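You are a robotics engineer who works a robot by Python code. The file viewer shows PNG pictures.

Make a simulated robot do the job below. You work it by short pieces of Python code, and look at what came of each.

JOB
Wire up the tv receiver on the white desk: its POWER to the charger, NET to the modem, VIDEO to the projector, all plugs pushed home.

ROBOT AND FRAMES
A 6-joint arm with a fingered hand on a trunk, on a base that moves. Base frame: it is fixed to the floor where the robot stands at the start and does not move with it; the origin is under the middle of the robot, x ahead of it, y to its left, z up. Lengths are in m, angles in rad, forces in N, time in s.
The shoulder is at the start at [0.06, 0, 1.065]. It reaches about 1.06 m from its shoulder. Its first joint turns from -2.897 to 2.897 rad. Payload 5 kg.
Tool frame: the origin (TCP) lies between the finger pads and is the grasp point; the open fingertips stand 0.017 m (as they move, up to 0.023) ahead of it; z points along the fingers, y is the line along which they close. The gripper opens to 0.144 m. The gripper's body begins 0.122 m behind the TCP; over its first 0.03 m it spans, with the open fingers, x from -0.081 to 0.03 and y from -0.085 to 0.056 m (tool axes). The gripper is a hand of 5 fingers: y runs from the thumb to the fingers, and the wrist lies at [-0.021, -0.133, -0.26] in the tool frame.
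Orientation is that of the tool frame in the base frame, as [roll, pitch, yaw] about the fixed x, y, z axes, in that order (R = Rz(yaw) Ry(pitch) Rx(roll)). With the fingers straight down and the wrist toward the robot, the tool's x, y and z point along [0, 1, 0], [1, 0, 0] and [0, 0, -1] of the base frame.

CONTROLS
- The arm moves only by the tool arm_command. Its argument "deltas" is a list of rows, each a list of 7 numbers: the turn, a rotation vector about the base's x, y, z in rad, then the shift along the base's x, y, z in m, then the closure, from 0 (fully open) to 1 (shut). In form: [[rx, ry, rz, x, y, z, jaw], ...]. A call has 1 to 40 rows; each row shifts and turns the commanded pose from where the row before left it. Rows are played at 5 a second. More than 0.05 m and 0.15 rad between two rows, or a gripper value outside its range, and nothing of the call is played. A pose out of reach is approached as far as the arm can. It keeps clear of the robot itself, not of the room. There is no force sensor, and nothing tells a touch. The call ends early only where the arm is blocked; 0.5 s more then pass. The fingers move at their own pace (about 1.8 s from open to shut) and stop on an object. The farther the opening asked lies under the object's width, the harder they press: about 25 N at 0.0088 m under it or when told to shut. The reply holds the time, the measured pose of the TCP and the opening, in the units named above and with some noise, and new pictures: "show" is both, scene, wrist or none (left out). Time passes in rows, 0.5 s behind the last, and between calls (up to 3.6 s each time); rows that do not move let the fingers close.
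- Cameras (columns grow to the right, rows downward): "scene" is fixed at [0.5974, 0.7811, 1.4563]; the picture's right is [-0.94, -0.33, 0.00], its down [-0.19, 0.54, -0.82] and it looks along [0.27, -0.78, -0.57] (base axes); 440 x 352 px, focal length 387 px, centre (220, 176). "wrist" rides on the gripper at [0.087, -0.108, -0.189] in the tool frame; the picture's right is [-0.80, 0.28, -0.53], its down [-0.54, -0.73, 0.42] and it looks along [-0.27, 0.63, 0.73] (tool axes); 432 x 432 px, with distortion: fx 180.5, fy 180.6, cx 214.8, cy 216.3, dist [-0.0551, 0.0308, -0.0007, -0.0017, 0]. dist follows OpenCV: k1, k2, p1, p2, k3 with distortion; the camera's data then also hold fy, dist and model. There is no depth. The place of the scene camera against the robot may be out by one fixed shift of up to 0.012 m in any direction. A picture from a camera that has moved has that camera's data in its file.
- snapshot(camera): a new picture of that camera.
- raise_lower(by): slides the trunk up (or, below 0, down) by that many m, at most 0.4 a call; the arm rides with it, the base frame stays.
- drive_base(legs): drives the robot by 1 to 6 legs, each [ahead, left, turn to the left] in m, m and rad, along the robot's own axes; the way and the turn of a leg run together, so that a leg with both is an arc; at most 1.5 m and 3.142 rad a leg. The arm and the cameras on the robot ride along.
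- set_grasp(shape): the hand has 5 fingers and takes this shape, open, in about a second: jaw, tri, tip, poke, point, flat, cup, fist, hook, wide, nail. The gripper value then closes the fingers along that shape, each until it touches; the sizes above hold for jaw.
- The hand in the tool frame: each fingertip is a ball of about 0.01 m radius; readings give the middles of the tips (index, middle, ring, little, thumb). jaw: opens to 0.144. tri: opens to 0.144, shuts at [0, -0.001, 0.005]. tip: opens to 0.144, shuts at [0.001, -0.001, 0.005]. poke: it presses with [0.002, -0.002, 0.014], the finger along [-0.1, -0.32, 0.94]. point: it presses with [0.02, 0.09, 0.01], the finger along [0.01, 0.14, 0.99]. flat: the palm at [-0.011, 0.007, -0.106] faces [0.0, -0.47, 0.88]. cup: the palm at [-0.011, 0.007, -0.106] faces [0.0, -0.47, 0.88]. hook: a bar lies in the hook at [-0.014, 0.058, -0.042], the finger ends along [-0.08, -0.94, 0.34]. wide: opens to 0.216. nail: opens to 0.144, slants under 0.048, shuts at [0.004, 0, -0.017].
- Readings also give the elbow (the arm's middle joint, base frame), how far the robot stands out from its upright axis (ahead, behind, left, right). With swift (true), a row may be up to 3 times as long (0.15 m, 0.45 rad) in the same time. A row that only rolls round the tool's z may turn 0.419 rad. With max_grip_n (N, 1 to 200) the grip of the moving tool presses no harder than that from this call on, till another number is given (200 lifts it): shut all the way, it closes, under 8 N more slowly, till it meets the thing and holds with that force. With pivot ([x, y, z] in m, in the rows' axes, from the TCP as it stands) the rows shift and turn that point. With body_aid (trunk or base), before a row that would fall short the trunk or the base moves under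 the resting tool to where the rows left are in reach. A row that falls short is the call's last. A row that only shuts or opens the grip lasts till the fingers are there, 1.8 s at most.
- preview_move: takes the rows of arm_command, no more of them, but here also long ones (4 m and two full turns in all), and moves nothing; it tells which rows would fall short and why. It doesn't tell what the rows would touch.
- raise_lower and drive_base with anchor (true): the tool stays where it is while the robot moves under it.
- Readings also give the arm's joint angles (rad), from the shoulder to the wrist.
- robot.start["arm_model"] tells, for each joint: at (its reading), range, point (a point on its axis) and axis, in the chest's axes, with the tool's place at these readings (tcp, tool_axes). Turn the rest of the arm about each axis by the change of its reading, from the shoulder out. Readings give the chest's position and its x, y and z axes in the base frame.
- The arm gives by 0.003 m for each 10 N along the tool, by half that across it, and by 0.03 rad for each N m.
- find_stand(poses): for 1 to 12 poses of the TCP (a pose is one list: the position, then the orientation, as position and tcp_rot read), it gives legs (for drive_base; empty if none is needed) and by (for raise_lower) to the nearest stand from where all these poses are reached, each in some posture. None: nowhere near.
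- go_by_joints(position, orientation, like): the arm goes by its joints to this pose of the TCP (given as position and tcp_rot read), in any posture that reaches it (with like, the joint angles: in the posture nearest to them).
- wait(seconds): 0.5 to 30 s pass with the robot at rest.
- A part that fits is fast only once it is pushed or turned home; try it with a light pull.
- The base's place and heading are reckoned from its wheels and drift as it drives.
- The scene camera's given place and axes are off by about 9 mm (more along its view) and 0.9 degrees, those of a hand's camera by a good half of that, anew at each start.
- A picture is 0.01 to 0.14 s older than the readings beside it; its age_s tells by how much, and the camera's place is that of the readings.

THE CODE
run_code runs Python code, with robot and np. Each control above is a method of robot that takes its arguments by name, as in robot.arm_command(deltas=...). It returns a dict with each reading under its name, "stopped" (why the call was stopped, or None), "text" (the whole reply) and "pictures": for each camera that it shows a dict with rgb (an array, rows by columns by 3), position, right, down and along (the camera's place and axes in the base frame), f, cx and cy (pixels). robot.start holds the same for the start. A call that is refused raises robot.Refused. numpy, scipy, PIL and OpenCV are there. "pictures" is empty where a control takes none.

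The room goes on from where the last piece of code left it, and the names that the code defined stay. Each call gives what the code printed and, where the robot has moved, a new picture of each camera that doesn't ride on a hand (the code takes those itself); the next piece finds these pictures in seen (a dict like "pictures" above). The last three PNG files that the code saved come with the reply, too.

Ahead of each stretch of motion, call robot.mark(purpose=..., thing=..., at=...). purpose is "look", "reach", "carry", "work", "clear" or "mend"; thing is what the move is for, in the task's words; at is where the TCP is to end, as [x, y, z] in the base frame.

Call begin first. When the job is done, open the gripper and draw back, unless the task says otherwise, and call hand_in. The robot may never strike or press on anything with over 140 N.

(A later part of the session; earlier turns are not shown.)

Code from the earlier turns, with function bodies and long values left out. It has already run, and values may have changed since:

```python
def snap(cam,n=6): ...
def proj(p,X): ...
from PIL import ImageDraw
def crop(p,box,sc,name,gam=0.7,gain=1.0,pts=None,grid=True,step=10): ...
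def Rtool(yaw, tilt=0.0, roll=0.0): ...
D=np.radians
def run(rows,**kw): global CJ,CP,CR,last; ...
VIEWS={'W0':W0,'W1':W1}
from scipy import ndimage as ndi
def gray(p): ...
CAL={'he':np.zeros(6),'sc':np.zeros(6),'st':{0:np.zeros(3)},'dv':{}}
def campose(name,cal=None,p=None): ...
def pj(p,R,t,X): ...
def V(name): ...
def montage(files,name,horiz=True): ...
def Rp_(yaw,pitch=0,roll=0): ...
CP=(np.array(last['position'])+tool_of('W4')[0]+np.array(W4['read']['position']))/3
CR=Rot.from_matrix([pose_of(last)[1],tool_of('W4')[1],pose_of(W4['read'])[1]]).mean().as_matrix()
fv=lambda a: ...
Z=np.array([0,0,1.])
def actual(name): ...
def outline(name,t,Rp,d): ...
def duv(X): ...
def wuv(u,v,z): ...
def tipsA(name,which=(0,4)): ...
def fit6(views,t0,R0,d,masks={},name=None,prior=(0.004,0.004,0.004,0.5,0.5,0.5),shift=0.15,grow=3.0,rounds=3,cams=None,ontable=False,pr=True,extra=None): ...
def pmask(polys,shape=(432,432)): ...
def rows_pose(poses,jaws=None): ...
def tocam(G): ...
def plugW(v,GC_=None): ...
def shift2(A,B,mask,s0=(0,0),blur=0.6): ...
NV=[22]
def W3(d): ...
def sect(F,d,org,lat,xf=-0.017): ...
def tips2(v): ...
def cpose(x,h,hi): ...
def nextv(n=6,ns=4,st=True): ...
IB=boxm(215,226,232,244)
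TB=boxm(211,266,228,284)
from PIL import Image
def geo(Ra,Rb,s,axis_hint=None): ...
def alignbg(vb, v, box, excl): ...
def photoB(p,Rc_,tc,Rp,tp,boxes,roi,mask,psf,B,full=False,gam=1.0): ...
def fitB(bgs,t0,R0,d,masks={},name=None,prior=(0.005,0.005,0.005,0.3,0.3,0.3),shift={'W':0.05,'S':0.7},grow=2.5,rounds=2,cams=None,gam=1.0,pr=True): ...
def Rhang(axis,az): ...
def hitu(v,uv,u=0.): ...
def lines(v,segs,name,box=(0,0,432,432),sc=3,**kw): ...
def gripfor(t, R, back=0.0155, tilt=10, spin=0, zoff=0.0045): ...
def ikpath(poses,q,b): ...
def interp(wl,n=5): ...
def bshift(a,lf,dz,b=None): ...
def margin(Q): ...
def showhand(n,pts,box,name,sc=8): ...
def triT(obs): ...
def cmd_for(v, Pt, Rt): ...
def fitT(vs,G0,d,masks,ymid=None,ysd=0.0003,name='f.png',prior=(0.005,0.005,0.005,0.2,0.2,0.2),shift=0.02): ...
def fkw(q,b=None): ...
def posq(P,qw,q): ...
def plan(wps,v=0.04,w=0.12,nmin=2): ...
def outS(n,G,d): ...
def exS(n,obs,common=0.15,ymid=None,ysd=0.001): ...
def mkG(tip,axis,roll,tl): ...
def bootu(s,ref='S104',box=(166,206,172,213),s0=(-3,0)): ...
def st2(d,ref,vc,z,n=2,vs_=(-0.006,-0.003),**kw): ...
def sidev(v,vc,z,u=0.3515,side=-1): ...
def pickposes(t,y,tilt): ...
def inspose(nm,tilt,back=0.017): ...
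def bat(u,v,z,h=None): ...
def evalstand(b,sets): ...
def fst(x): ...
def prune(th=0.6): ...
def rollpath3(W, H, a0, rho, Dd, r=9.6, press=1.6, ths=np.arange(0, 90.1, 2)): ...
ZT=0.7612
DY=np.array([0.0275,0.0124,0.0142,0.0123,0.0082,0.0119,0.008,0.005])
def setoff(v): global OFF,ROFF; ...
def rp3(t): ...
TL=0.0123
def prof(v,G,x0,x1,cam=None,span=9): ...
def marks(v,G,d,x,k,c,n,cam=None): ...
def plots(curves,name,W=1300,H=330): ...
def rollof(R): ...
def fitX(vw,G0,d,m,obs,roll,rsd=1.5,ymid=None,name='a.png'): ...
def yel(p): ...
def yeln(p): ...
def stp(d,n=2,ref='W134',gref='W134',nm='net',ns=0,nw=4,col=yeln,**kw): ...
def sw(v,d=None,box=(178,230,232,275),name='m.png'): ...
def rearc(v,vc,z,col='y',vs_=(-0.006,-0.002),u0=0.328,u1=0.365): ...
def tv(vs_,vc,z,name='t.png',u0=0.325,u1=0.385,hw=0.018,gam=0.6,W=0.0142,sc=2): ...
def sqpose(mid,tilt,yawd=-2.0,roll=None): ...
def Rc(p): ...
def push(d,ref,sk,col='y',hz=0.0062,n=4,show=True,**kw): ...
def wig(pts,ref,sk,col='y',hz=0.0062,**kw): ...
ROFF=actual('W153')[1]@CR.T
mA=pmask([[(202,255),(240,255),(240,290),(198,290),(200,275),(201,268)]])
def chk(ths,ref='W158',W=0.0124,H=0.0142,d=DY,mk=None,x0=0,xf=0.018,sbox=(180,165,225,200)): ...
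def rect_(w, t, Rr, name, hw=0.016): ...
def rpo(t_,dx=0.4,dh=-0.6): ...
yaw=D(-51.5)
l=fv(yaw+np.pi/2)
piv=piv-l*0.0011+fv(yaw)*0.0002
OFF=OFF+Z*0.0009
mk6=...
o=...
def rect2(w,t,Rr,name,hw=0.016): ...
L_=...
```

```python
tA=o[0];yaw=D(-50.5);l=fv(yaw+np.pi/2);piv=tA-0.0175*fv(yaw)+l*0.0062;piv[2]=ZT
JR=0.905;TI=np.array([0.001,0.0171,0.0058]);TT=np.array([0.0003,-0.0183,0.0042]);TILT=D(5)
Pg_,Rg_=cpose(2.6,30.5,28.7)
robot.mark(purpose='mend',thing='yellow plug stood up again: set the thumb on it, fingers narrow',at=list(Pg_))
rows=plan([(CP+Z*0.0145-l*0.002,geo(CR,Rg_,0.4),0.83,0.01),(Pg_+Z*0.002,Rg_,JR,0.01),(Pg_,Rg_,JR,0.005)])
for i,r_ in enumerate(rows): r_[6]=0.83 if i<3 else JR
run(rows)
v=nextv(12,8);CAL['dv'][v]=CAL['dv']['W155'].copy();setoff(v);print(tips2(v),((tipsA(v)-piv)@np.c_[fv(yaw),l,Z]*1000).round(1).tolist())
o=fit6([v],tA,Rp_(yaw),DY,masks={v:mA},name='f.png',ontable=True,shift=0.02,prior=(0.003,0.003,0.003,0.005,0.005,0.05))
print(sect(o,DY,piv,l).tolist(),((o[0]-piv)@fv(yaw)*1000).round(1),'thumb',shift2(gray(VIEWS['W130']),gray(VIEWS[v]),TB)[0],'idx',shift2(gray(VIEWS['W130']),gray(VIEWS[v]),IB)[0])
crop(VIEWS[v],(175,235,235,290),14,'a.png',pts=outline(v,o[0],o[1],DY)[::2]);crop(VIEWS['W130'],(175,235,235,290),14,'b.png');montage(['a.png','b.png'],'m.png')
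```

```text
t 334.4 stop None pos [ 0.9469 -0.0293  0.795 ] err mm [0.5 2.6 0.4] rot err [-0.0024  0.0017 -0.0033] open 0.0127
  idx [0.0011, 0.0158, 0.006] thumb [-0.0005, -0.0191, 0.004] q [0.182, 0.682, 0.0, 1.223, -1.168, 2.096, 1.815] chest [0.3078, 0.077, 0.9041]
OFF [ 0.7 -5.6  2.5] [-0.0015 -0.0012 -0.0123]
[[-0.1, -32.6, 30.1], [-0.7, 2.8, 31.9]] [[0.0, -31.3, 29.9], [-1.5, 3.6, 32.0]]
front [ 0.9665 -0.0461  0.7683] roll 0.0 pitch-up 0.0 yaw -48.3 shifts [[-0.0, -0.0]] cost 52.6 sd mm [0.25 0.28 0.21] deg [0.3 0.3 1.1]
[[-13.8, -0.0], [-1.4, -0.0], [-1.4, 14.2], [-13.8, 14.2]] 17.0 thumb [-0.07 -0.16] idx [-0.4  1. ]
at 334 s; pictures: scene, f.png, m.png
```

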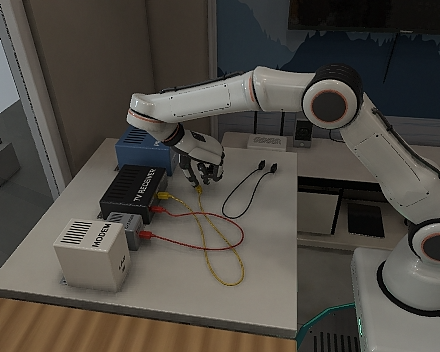

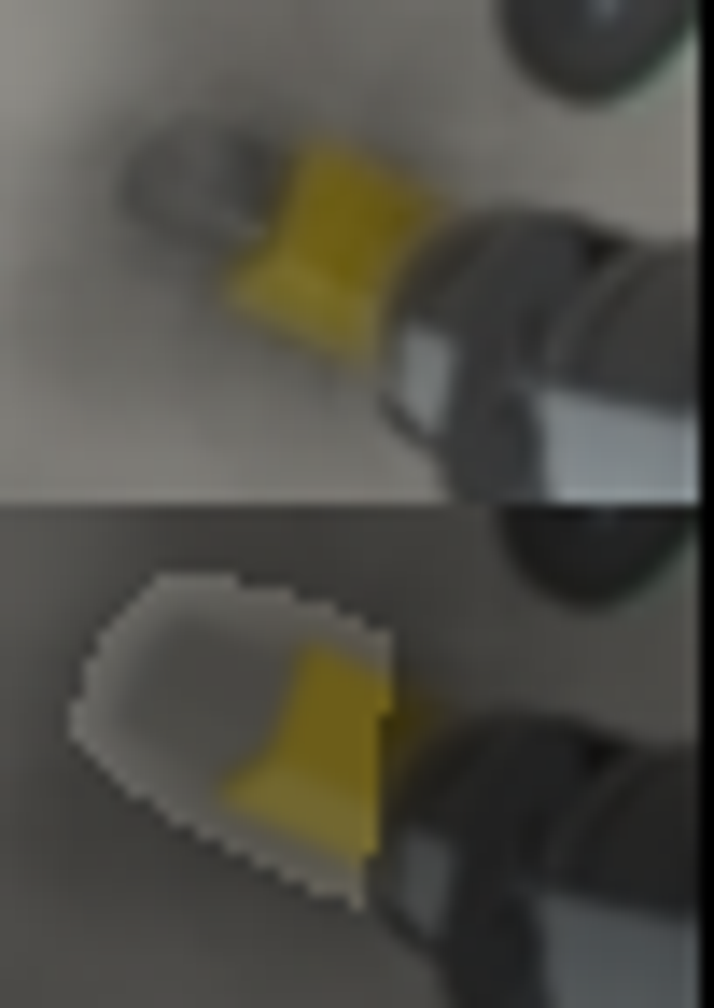

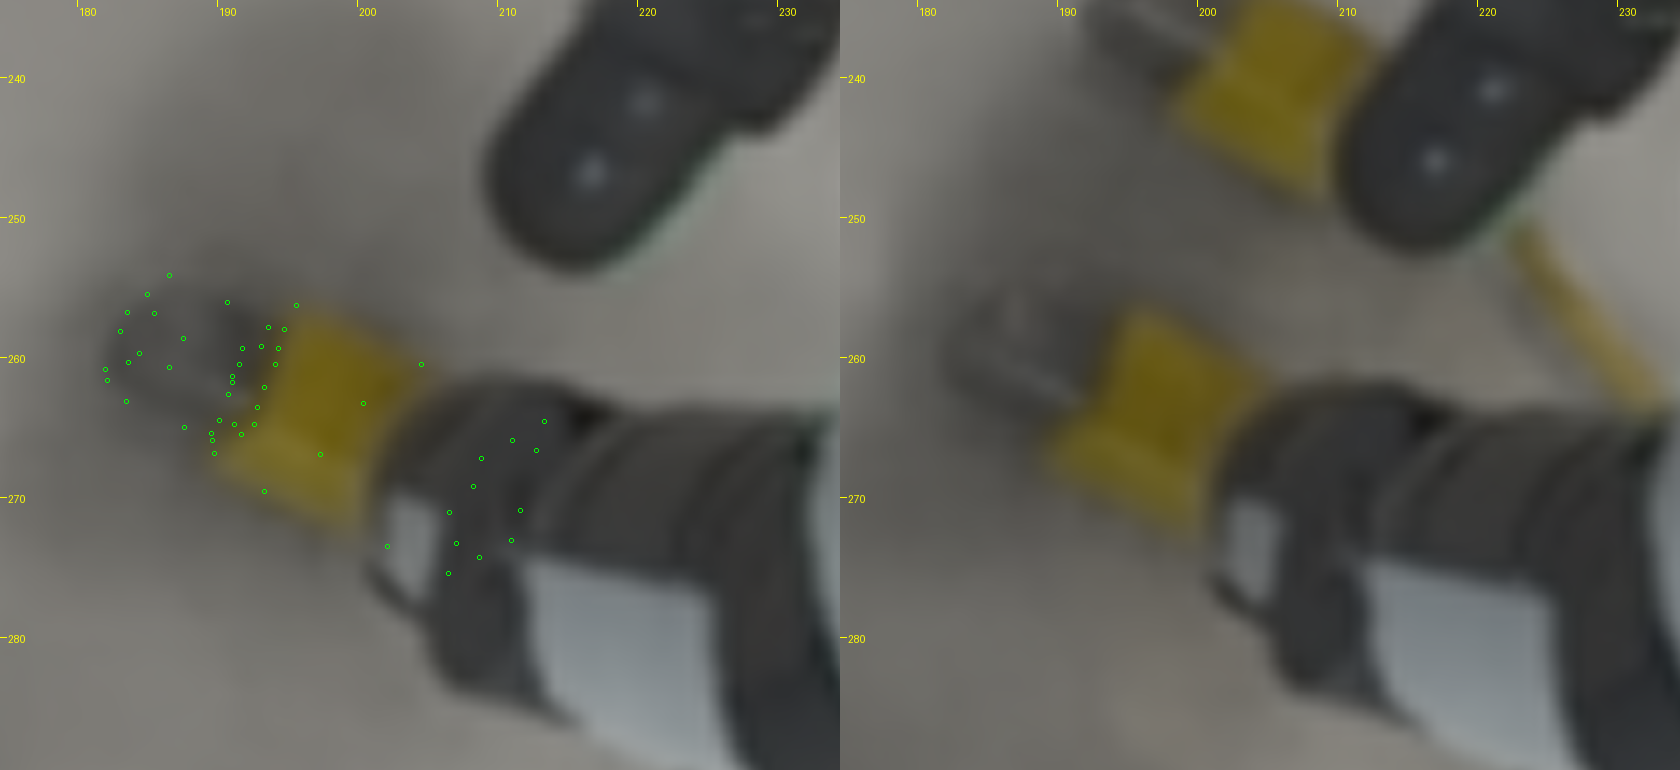

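```python
piv=piv-l*0.0012;OFF=OFF-Z*0.0006
pts=[(2.2,26.5),(2.2,23.8),(2.2,21.8),(3.4,21.6),(5.2,21.3),(7.2,20.8),(9.3,20.2),(11.1,19.4),(12.8,18.6),(14.5,17.6),(16.1,16.5),(17.7,15.3),(19.2,14.0),(20.5,12.8),(21.6,12.0)]
poses=[cpose(x_,h_,max(h_-1.8,12.2)) for x_,h_ in pts]
robot.mark(purpose='work',thing='roll the yellow plug onto its flat side and catch it',at=list(poses[-1][0]))
run(rows_pose(poses,[JR]*len(poses)))
mk7=pmask([[(209,240),(240,240),(240,249),(219,252),(210,248.5)],[(202,264),(208,260),(216,260),(222,263),(240,263),(240,290),(200,290)]])
v,o=chk((5,45,78),ref='W171',mk=mk7,x0=-0.002,xf=0.017)
print(((tipsA(v)-piv)@np.c_[fv(yaw),l,Z]*1000).round(1).tolist());rect2(v,o[0],o[1],'a.png');rect2(*L_[3],'b.png');rect_(v,o[0],o[1],'c.png');montage(['a.png','b.png','c.png'],'r.png')
```

```text
t 337.9 stop None pos [ 0.9629 -0.0188  0.7778] err mm [2.1 2.4 1.4] rot err [ 0.0015 -0.0045 -0.0038] open 0.013
  idx [0.0012, 0.0172, 0.0061] thumb [0.0003, -0.0161, 0.0042] q [0.152, 0.787, 0.0, 1.114, -1.243, 2.187, 1.766] chest [0.3076, 0.077, 0.9042]
[[1.3, -12.5, 13.3], [0.3, 23.0, 13.2]] thumb px [ 0.61 -1.31] idx [ 0.31 -0.82]
front [ 0.9732 -0.0398  0.7681] roll 84.4 pitch-up 0.2 yaw -50.8 shifts [[-0.0, 0.0]] cost 104.5 sd mm [0.41 0.33 0.64] deg [2.8 1.  2.2]
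    5 [[10.0, -0.0], [11.2, 12.3], [-2.9, 13.7], [-4.1, 1.4]] 16.4
front [ 0.9744 -0.0405  0.771 ] roll -34.6 pitch-up 1.1 yaw -47.9 shifts [[-0.0, 0.0]] cost 99.3 sd mm [0.38 0.16 0.44] deg [1.7 1.5 0.7]
    45 [[-6.0, 7.2], [4.2, 0.1], [12.2, 11.8], [2.0, 18.9]] 17.7
front [ 0.9732 -0.0397  0.7678] roll -86.2 pitch-up -0.1 yaw -50.6 shifts [[-0.0, -0.0]] cost 95.0 sd mm [0.22 0.43 0.49] deg [2.5 1.1 1.3]
    78 [[-4.0, 12.3], [-3.1, -0.1], [11.0, 0.9], [10.2, 13.3]] 16.3
[[1.5, -12.6, 13.0], [0.3, 20.8, 13.3]]
at 338 s; pictures: scene, m.png, r.png
```

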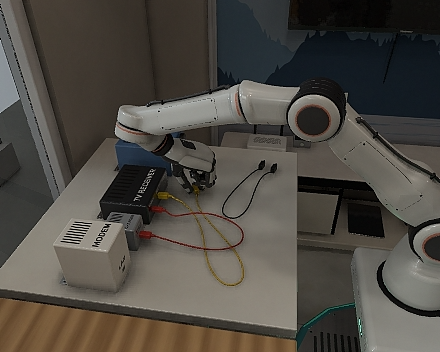

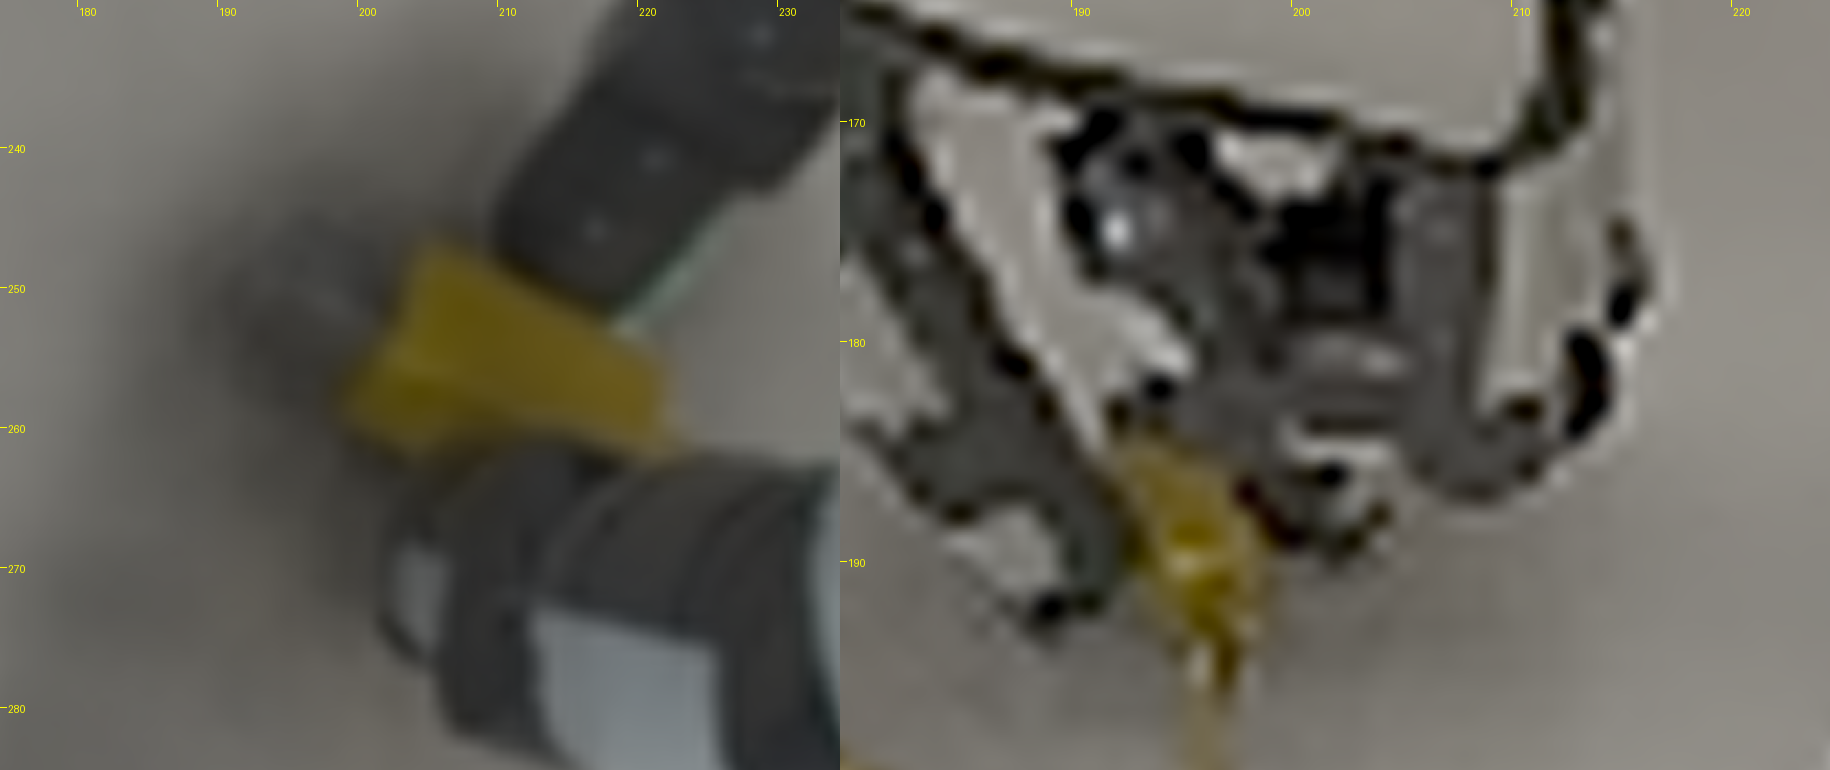

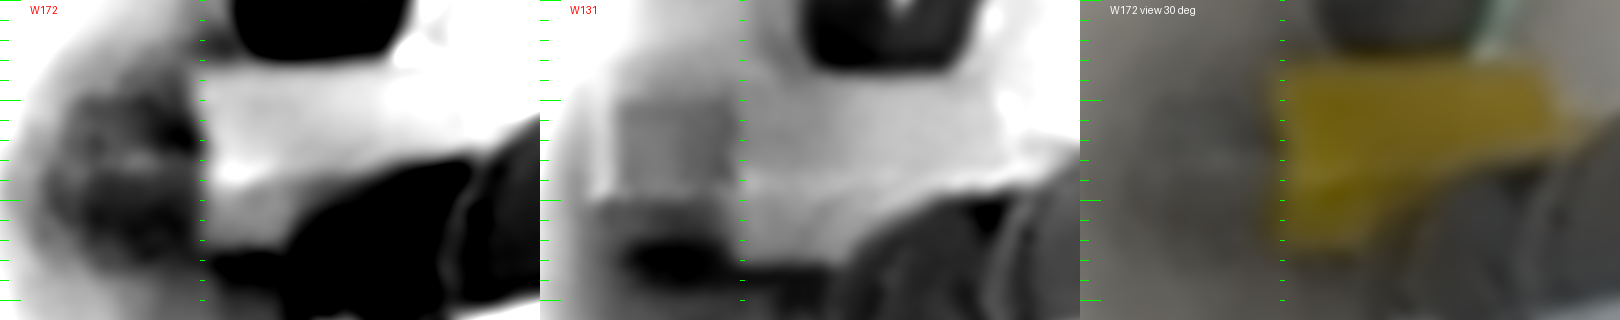

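```python
o=fit6(['W172'],piv+fv(yaw)*0.0165+l*0.004+Z*0.0071,Rp_(yaw),DY,masks={'W172':mk7},ontable=True,shift=0.02,prior=(0.005,0.005,0.005,0.003,0.003,0.1))
print(sect(o,DY,piv,l).tolist(),((o[0]-piv)@fv(yaw)*1000).round(1))
tA=o[0];piv=tA-0.0175*fv(yaw)-l*0.0068;piv[2]=ZT
JR=0.83;TI=np.array([0.0008,0.0228,0.0062]);TT=np.array([0.0,-0.0238,0.0046])
def ipose(x,h,ht,xf=0.0):
    from scipy.optimize import brentq
    rho=brentq(lambda r:(Rtool(yaw,TILT,r)@(TT-TI))[2]-(ht-h)/1000,-1,1);R=Rtool(yaw,TILT,rho)
    return piv-l*x/1000+Z*h/1000+fv(yaw)*xf-R@TI-OFF,ROFF.T@R
Pg_,Rg_=ipose(1.5,30,30)
robot.mark(purpose='mend',thing='yellow plug: set the forefinger on it to roll it the other way',at=list(Pg_))
rows=plan([(CP+Z*0.0145+l*0.001,geo(CR,Rg_,0.4),JR,0.01),(Pg_+Z*0.002,Rg_,JR,0.01),(Pg_,Rg_,JR,0.005)])
for r_ in rows: r_[6]=JR
run(rows)
v=nextv(12,8);CAL['dv'][v]=CAL['dv']['W155'].copy();setoff(v);print(tips2(v),((tipsA(v)-piv)@np.c_[fv(yaw),l,Z]*1000).round(1).tolist())
mk8=pmask([[(199,274),(202,268),(208,265.5),(216,266),(222,267),(240,266),(240,290),(199,290)],[(210,232),(240,232),(240,241),(220,250.5),(214,250),(210,245)]])
o=fit6([v],tA,Rp_(yaw),DY,masks={v:mk8},name='f.png',ontable=True,shift=0.02,prior=(0.003,0.003,0.003,0.005,0.005,0.05))
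print(sect(o,DY,piv,l).tolist(),((o[0]-piv)@fv(yaw)*1000).round(1),'idx',shift2(gray(VIEWS['W167']),gray(VIEWS[v]),IB)[0])
crop(VIEWS[v],(175,225,235,280),14,'a.png',pts=outline(v,o[0],o[1],DY)[::2]);crop(VIEWS['S'+v[1:]],(175,165,220,200),22,'b.png',gam=0.6,pts=proj(V('S'+v[1:]),tipsA(v)));montage(['a.png','b.png'],'m.png')
```

```text
front [ 0.9739 -0.0395  0.7683] roll -0.0 pitch-up 0.0 yaw -48.5 shifts [[0.0, -0.0]] cost 93.3 sd mm [0.21 0.22 0.2 ] deg [0.2 0.2 0.9]
[[-2.6, -0.0], [9.8, -0.0], [9.8, 14.2], [-2.6, 14.2]] 16.6
t 339.2 stop None pos [ 0.9725 -0.0093  0.7955] err mm [0.9 0.9 0.8] rot err [-0.0047 -0.0002 -0.001 ] open 0.0242
  idx [0.0013, 0.022, 0.0059] thumb [-0.0003, -0.024, 0.0042] q [0.138, 0.801, 0.0, 1.042, -1.285, 2.262, 1.707] chest [0.3079, 0.077, 0.9041]
OFF [ 1.1 -4.3  2.9] [-0.0041 -0.002  -0.0098]
[[-0.9, -0.5, 31.0], [-2.0, 46.1, 31.0]] [[-0.4, 0.3, 31.4], [-2.3, 46.3, 31.3]]
front [ 0.972  -0.0383  0.7683] roll -0.1 pitch-up -0.0 yaw -47.1 shifts [[0.0, 0.0]] cost 141.3 sd mm [0.17 0.18 0.21] deg [0.3 0.3 0.6]
[[-1.1, -0.0], [11.3, -0.0], [11.3, 14.2], [-1.1, 14.2]] 15.3 idx [-0.3   0.29]
at 339 s; pictures: scene, f.png, m.png
```

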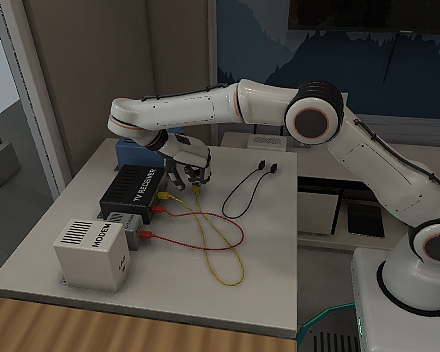

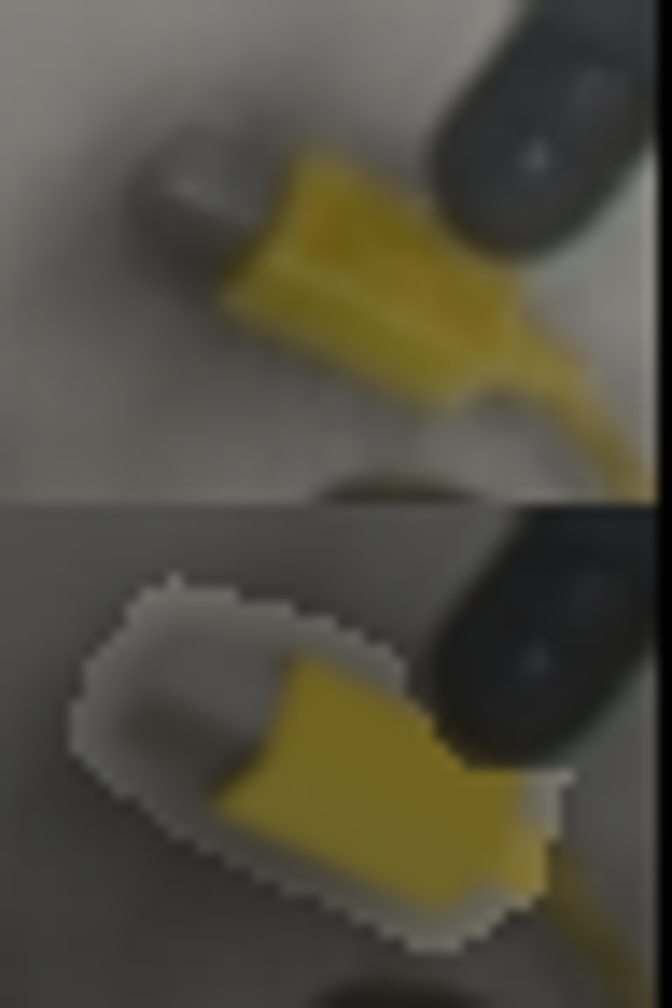

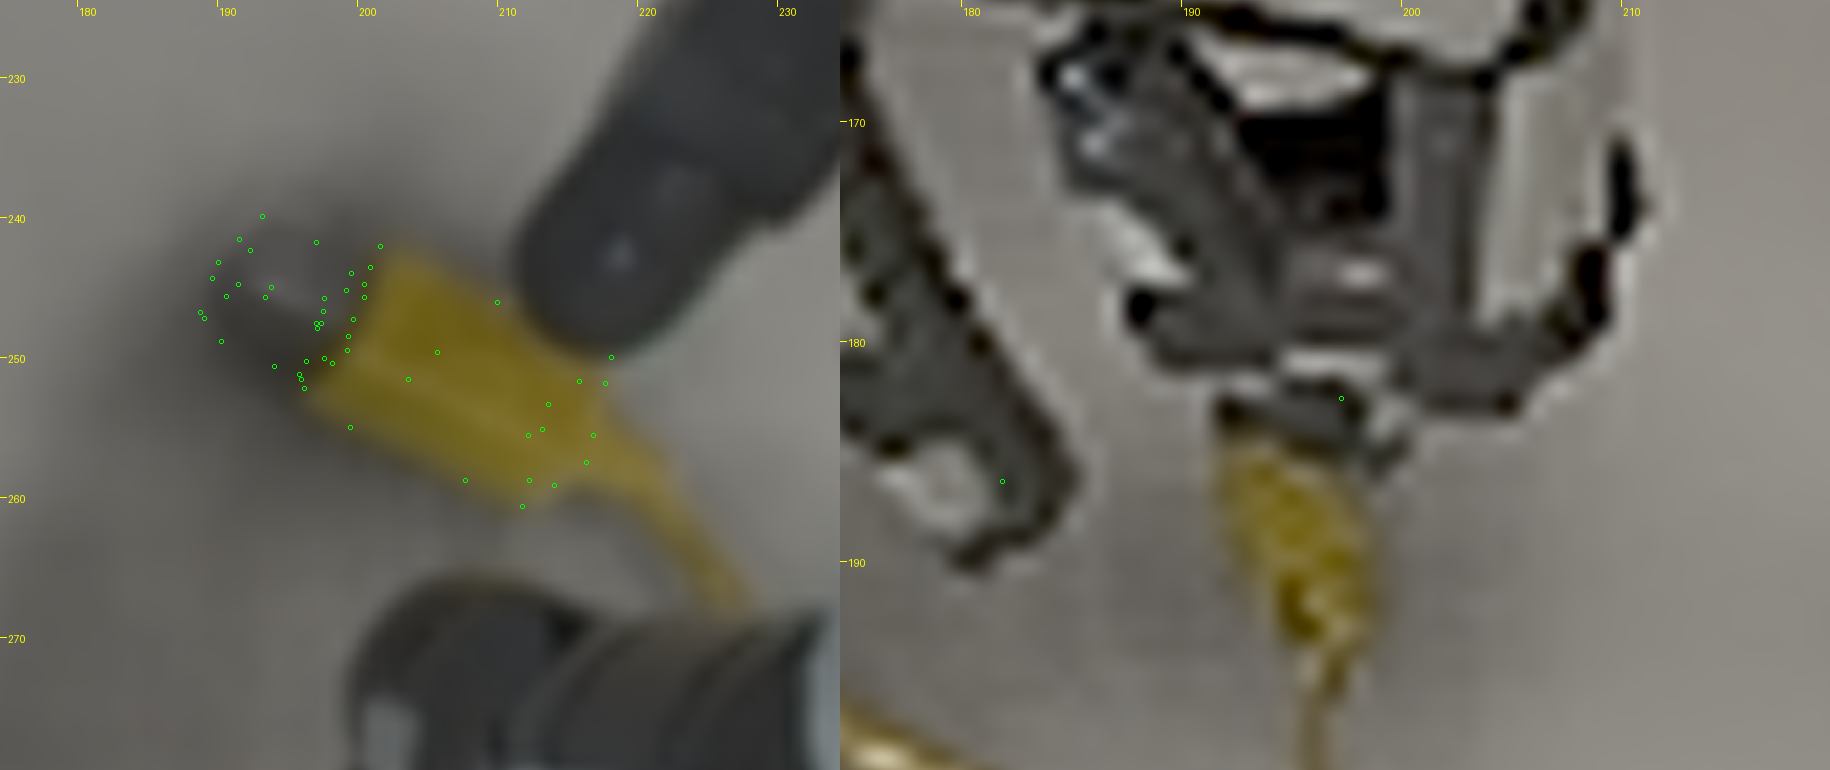

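```python
piv=piv-l*0.0011-fv(yaw)*0.0012;OFF=OFF-Z*0.0009
pts=[(1.8,26.5),(1.8,23.8),(1.8,21.8),(3.0,21.6),(4.8,21.3),(6.9,20.9),(9.0,20.3),(11.0,19.6),(12.6,19.0)]
robot.mark(purpose='work',thing='roll the yellow plug onto its flat side',at=list(ipose(28,14,14)[0]))
run(rows_pose([ipose(x_,h_,h_) for x_,h_ in pts],[JR]*len(pts)))
def plugR(th,W,H,xf=0.0165,x0=0):
    th=D(th);c=np.array([-W/2*np.cos(th)+H/2*np.sin(th),W/2*np.sin(th)+H/2*np.cos(th)])
    return piv+fv(yaw)*xf-l*(c[0]+x0)+Z*c[1],Rp_(yaw,0,th)
def chkR(ths,ref,W=0.0124,H=0.0142,d=DY,mk=None,x0=0,xf=0.0165,sbox=(175,165,220,200),new=True):
    v=nextv(16,8) if new else 'W%d'%NV[0]
    CAL['dv'][v]=CAL['dv'][ref].copy();print(tips2(v),((tipsA(v)-piv)@np.c_[fv(yaw),l,Z]*1000).round(1).tolist(),'idx px',shift2(gray(VIEWS[ref]),gray(VIEWS[v]),IB)[0]);fs=[];best=None
    for th0 in ths:
        t0_,R0_=plugR(th0,W,H,xf=xf,x0=x0)
        o=fit6([v],t0_,R0_,d,masks={v:mk},name='f%d.png'%th0,ontable=True,shift=0.02,prior=(0.005,0.005,0.005,0.3,0.03,0.1));fs.append('f%d.png'%th0)
        print('   ',th0,sect(o,d,piv,l,xf=-xf).tolist(),((o[0]-piv)@fv(yaw)*1000).round(1))
        if best is None or o[2]<best[2]: best=o
    montage(fs,'f.png')
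    crop(VIEWS[v],(175,225,235,280),14,'a.png');crop(VIEWS['S'+v[1:]],sbox,22,'b.png',gam=0.6);montage(['a.png','b.png'],'m.png');return v,best
v,o=chkR((0,45),'W173',mk=mk8)
```

```text
t 341.6 stop None pos [ 0.9633 -0.0186  0.7832] err mm [ 2.1 -0.1 -0.4] rot err [-0.0073 -0.001   0.0015] open 0.0257
  idx [0.0003, 0.0224, 0.0062] thumb [-0.0003, -0.024, 0.0042] q [0.152, 0.77, 0.0, 1.122, -1.234, 2.178, 1.772] chest [0.3079, 0.077, 0.9041]
[[1.9, -12.6, 18.0], [0.8, 34.0, 18.1]] [[1.4, -12.2, 17.9], [0.5, 34.3, 18.4]] idx px [ 0.5  -0.38]
front [ 0.9734 -0.0395  0.7691] roll -0.2 pitch-up 1.8 yaw -44.9 shifts [[-0.0, 0.0]] cost 198.0 sd mm [0.26 0.25 0.37] deg [1.6 1.  0.7]
    0 [[-0.3, 0.3], [12.1, 0.3], [12.1, 14.5], [-0.3, 14.5]] 18.4
front [ 0.9764 -0.0397  0.7743] roll 46.0 pitch-up 7.9 yaw -38.6 shifts [[-0.0, 0.0]] cost 196.7 sd mm [0.28 0.39 0.15] deg [1.6 0.6 1.3]
    45 [[7.4, 1.5], [15.6, 10.3], [5.3, 20.1], [-2.9, 11.3]] 20.4
at 342 s; pictures: scene, f.png, m.png
```

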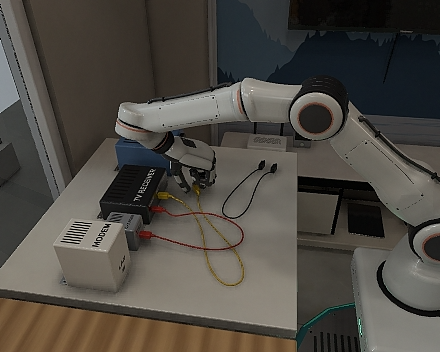

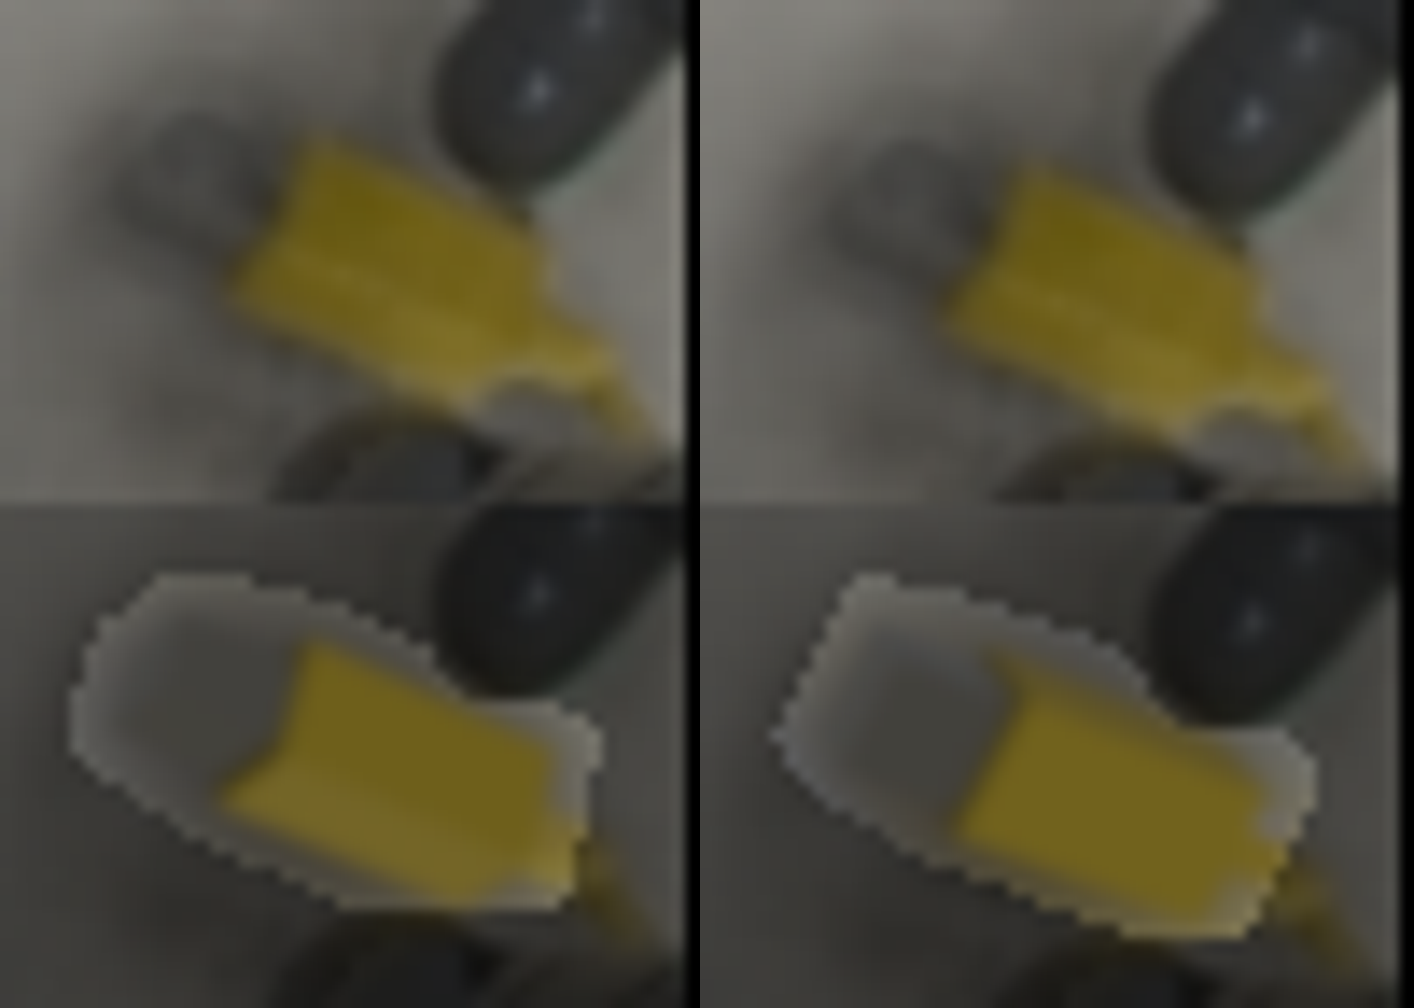

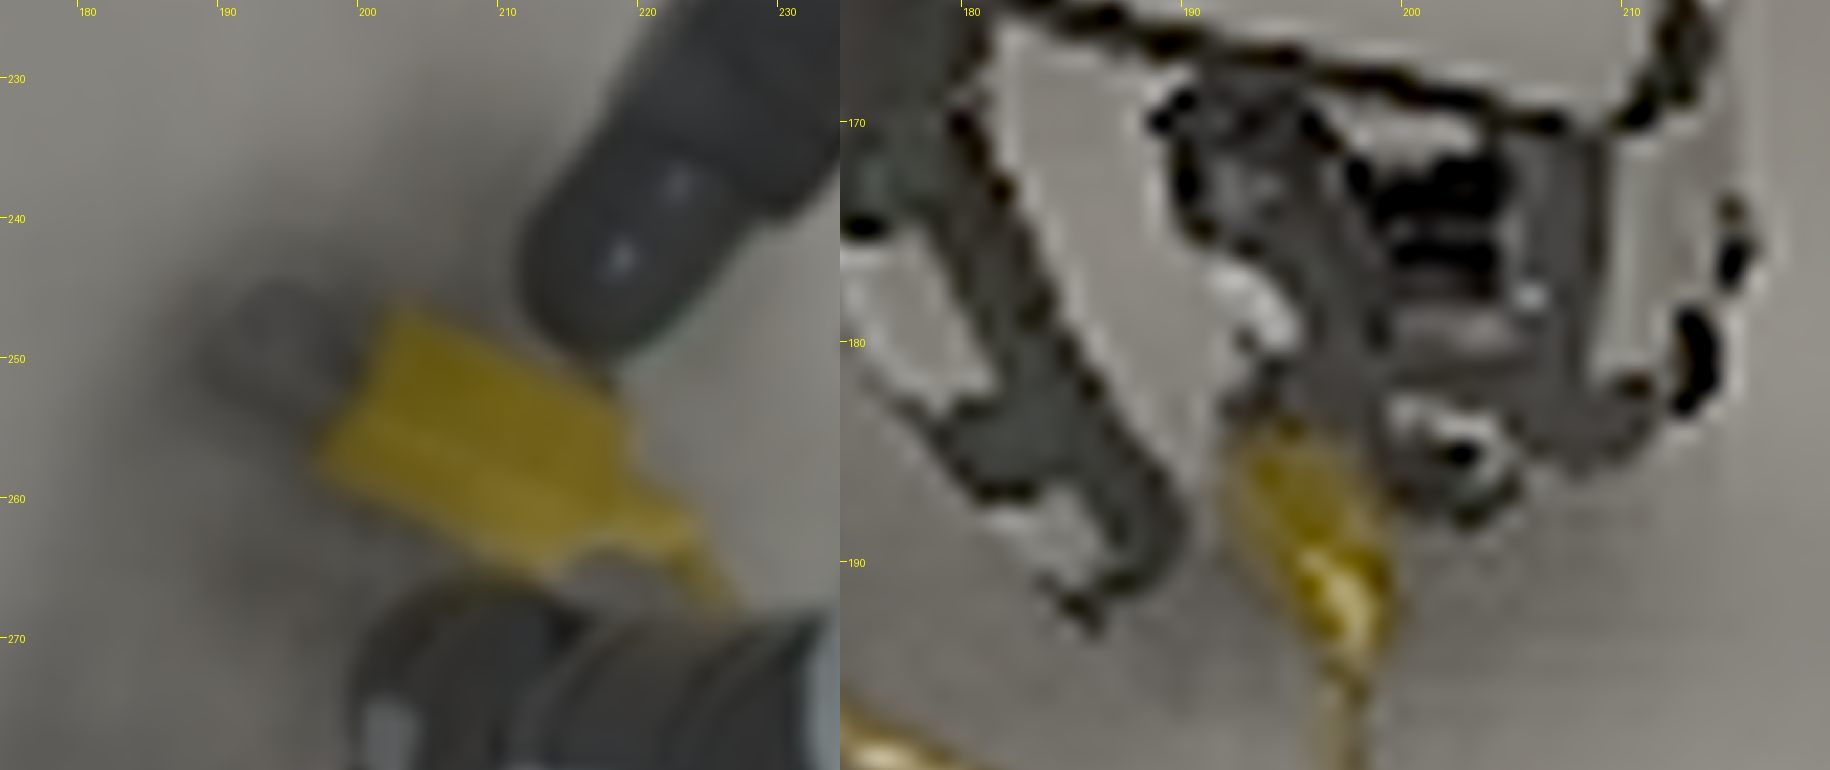

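```python
piv=piv-l*0.0003+fv(yaw)*0.0008;yaw=D(-48);l=fv(yaw+np.pi/2);OFF=OFF-Z*0.0005+fv(yaw)*0.001
pts=[(10.5,23),(6,27),(1.8,26),(1.8,23),(1.8,20.6),(3.4,20.2),(5.2,19.7),(6.9,19.1),(8.6,18.4),(10.2,17.6),(11.7,16.8)]
robot.mark(purpose='mend',thing='roll the yellow plug onto its flat side, lower stroke',at=list(ipose(28,14,14)[0]))
run(rows_pose([ipose(x_,h_,h_) for x_,h_ in pts],[JR]*len(pts)))
v,o=chkR((0,45),'W173',mk=mk8,xf=0.0175)
```

```text
t 344.4 stop None pos [ 0.9617 -0.0172  0.7814] err mm [ 0.5  0.4 -0.5] rot err [-0.0051  0.0009 -0.0031] open 0.0242
  idx [0.0004, 0.0232, 0.006] thumb [-0.0003, -0.024, 0.0042] q [0.145, 0.756, 0.0, 1.152, -1.225, 2.14, 1.773] chest [0.308, 0.0771, 0.9039]
[[-0.7, -12.9, 16.3], [-1.4, 33.8, 16.2]] [[-1.1, -13.2, 16.5], [-1.8, 34.0, 16.6]] idx px [ 0.45 -0.61]
front [ 0.9812 -0.0352  0.7734] roll 50.8 pitch-up 6.2 yaw -39.7 shifts [[-0.0, 0.0]] cost 111.0 sd mm [0.29 0.23 0.32] deg [1.7 0.9 1.2]
    0 [[14.8, 1.0], [22.4, 10.6], [11.4, 19.5], [3.8, 10.0]] 19.9
front [ 0.9605 -0.0493  0.7716] roll -12.5 pitch-up 4.5 yaw -32.9 shifts [[0.0, 0.0]] cost 65.8 sd mm [0.56 0.71 0.37] deg [3.3 1.5 2. ]
    45 [[-20.9, 3.5], [-9.1, 0.8], [-6.4, 14.6], [-18.2, 17.3]] 16.6
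at 344 s; pictures: scene, f.png, m.png
```

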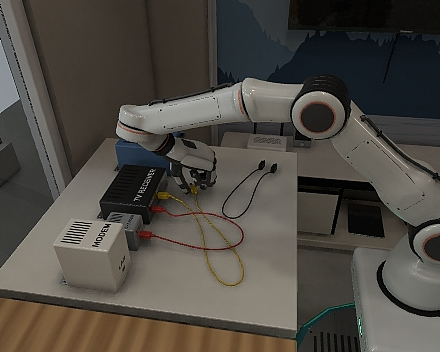

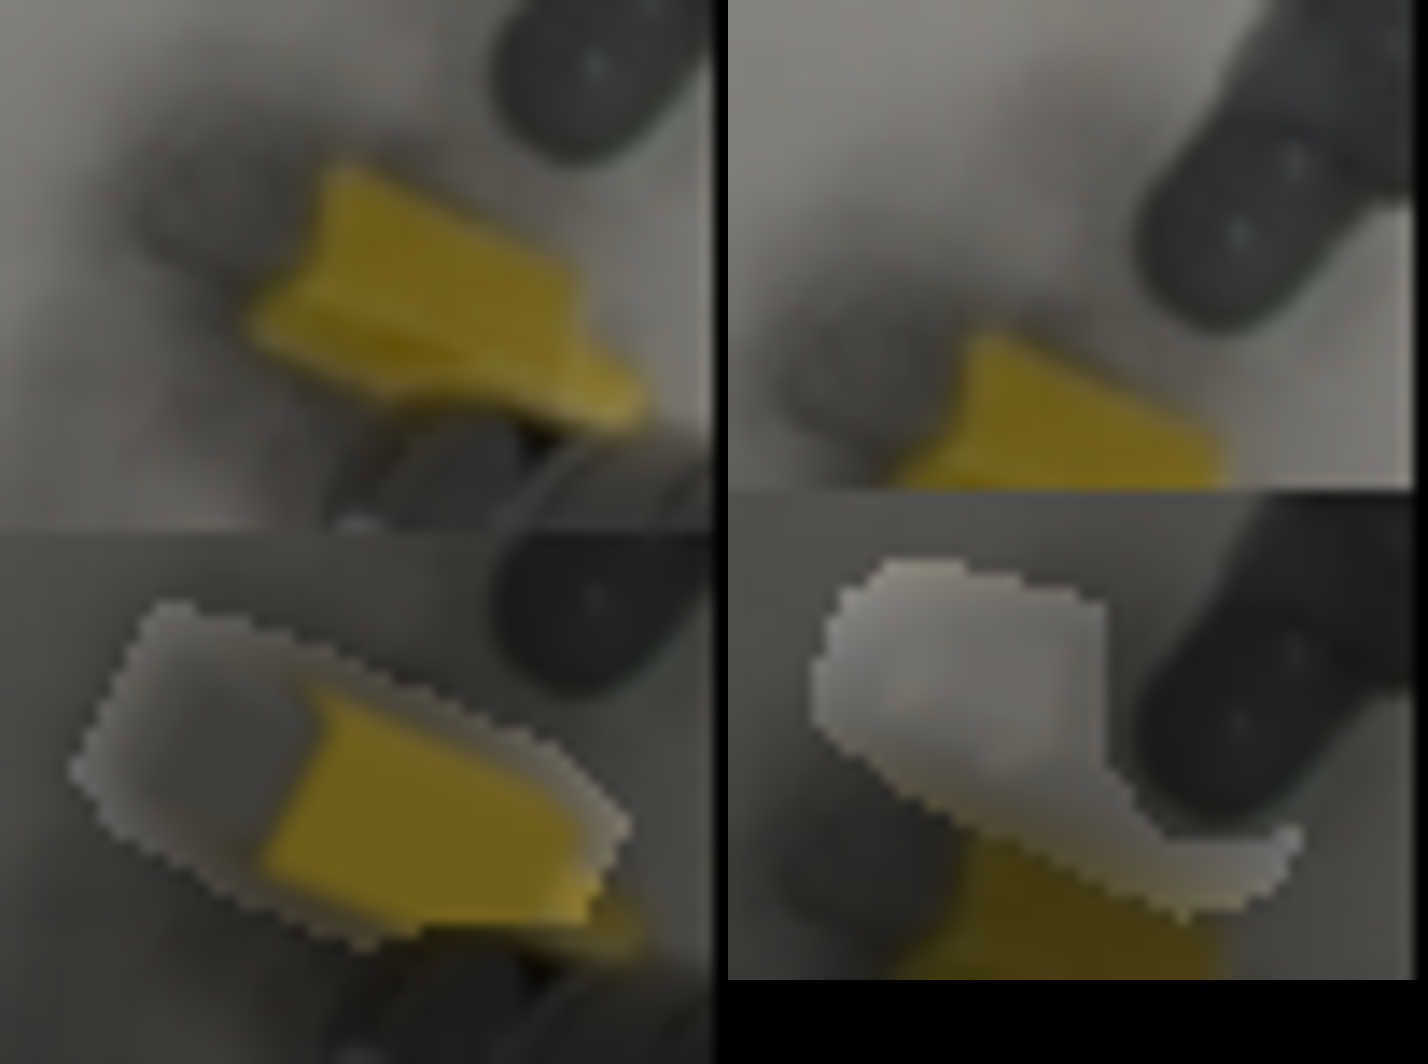

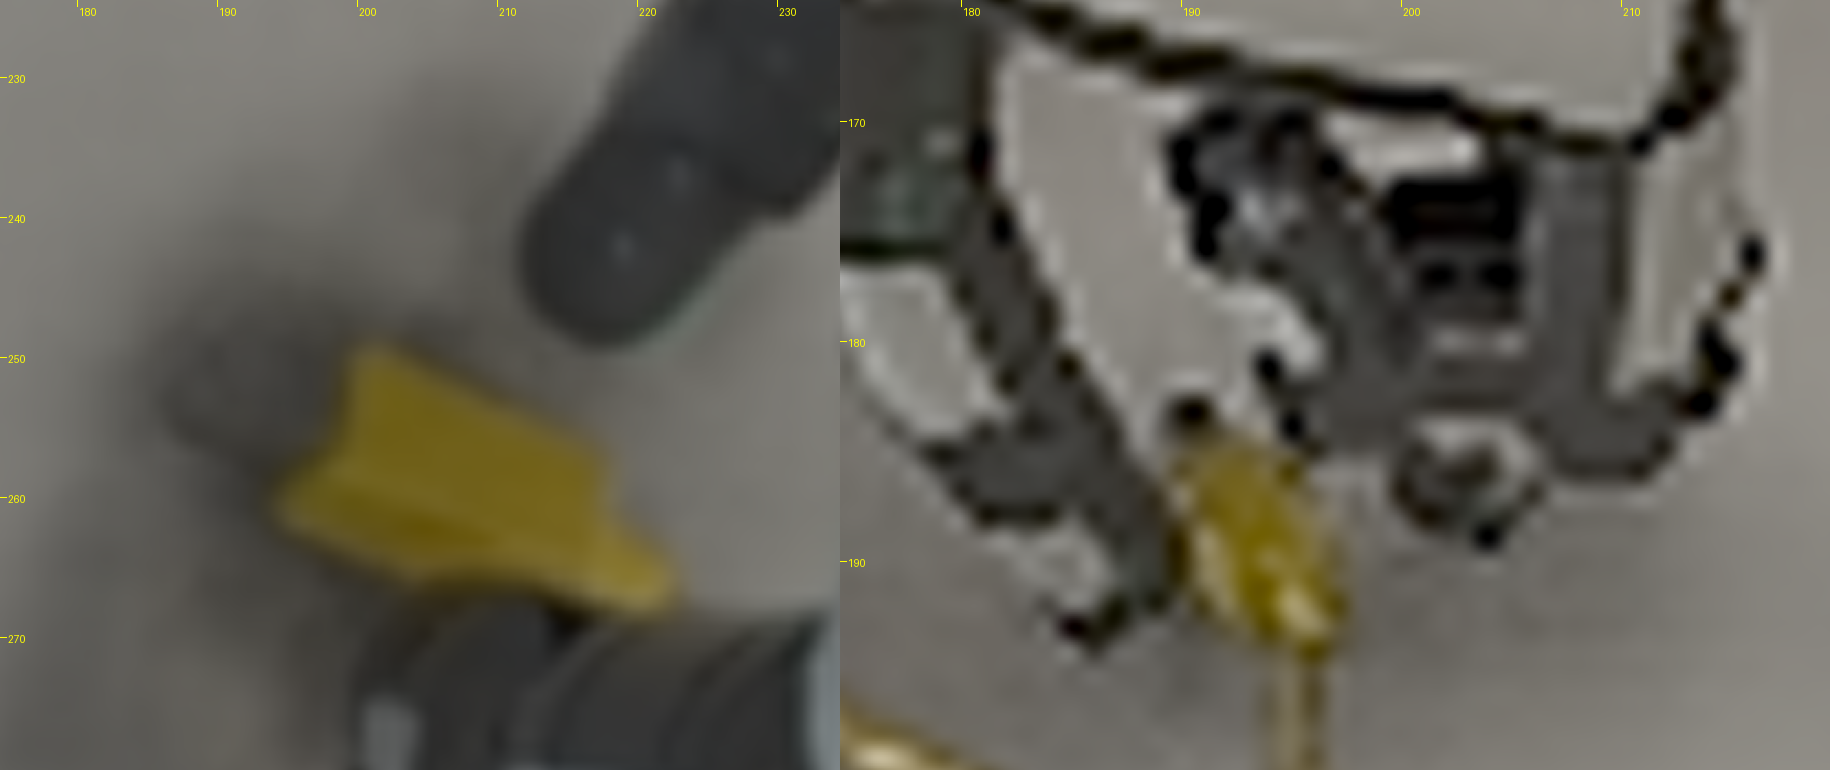

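```python
best=None
for xl in (0.011,0.014):
    o=fit6(['W175'],piv+fv(yaw)*0.0175+l*xl+Z*0.0071,Rp_(yaw),DY,masks={'W175':mk8},ontable=True,shift=0.02,prior=(0.005,0.005,0.005,0.003,0.003,0.1),name='f.png')
    print(sect(o,DY,piv,l).tolist(),((o[0]-piv)@fv(yaw)*1000).round(1))
    if best is None or o[2]<best[2]: best=o
o=best;rect2('W175',o[0],o[1],'a.png');rect_('W175',o[0],o[1],'b.png');rect2(*L_[0],'c.png');montage(['a.png','b.png','c.png'],'m.png')
```

```text
front [ 0.9779 -0.0353  0.7683] roll -0.0 pitch-up 0.1 yaw -45.1 shifts [[-0.0, 0.0]] cost 82.9 sd mm [0.17 0.17 0.2 ] deg [0.2 0.2 0.7]
[[6.1, -0.0], [18.5, -0.1], [18.5, 14.1], [6.1, 14.2]] 17.8
front [ 0.9779 -0.0353  0.7683] roll -0.0 pitch-up 0.1 yaw -45.1 shifts [[-0.0, 0.0]] cost 82.5 sd mm [0.17 0.17 0.2 ] deg [0.2 0.2 0.7]
[[6.1, -0.0], [18.5, -0.0], [18.5, 14.2], [6.1, 14.2]] 17.8
at 344 s; pictures: f.png, m.png
```

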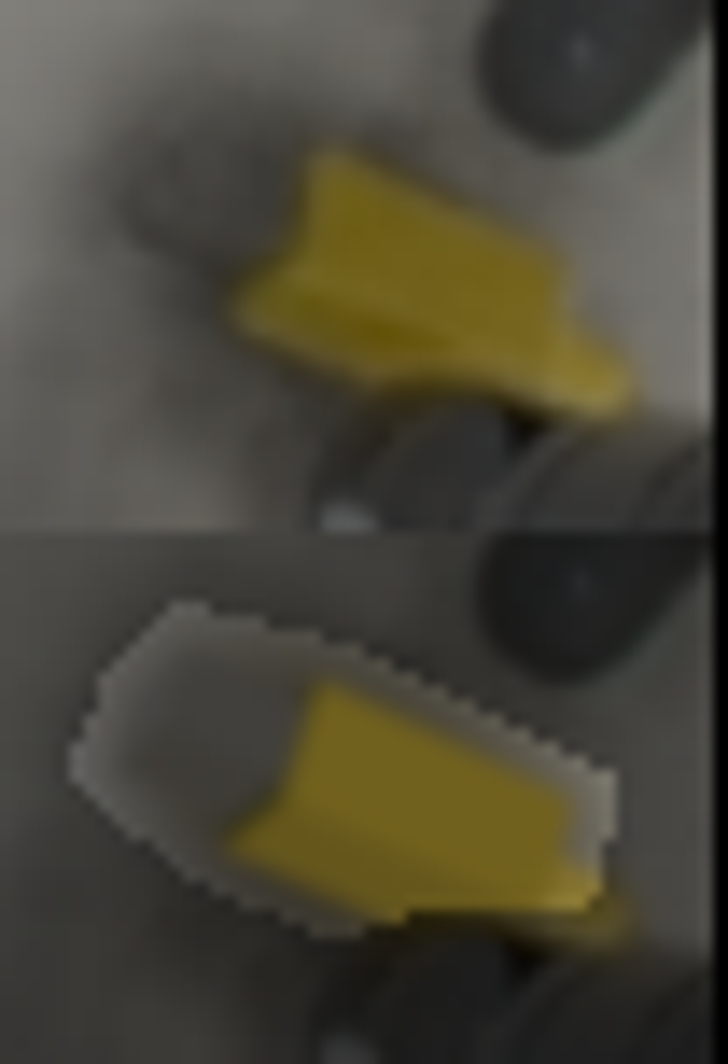

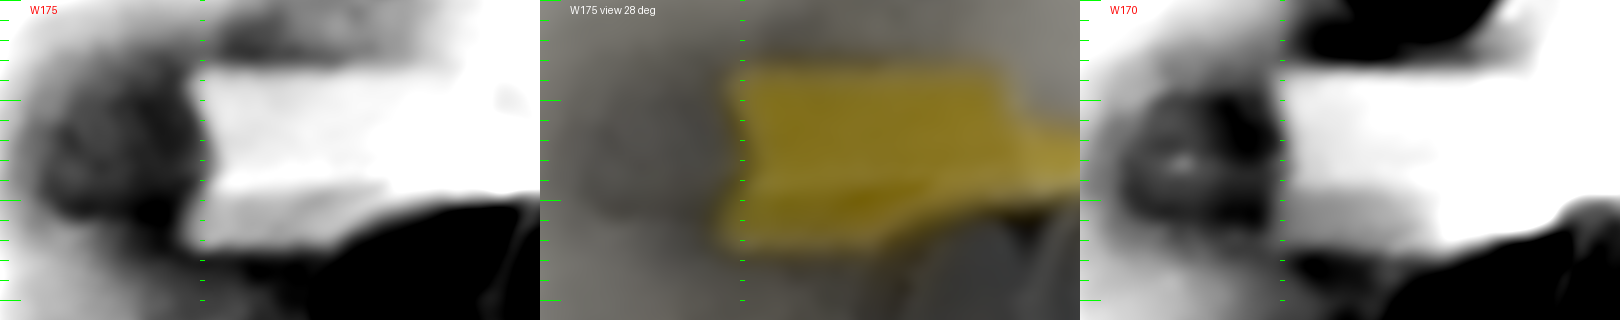

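```python
print(duv(o[0]))
P,R=actual('W175')
pts=[wuv(0.378,vv,0.827) for vv in (0.244,0.26,0.28,0.30,0.32)]+[wuv(0.35,vv,0.80) for vv in (0.324,0.338)]
hp_=np.array([[0.0,-0.04,-0.02],[0.0,-0.05,-0.045],[0.03,-0.074,-0.07]])@R.T+P;print([duv(x).round(3) for x in hp_])
crop(VIEWS['S175'],(130,125,230,205),11,'m.png',gam=0.6,pts=np.vstack([proj(V('S175'),np.array(pts)),proj(V('S175'),hp_)]))
crop(VIEWS['W175'],(100,200,332,432),4,'w.png',gam=0.6,step=20)
```

```text
[0.30282723 0.25006379 0.76828207]
[array([0.324, 0.288, 0.801]), array([0.332, 0.295, 0.826]), array([0.368, 0.284, 0.853])]
at 344 s; pictures: m.png, w.png
```

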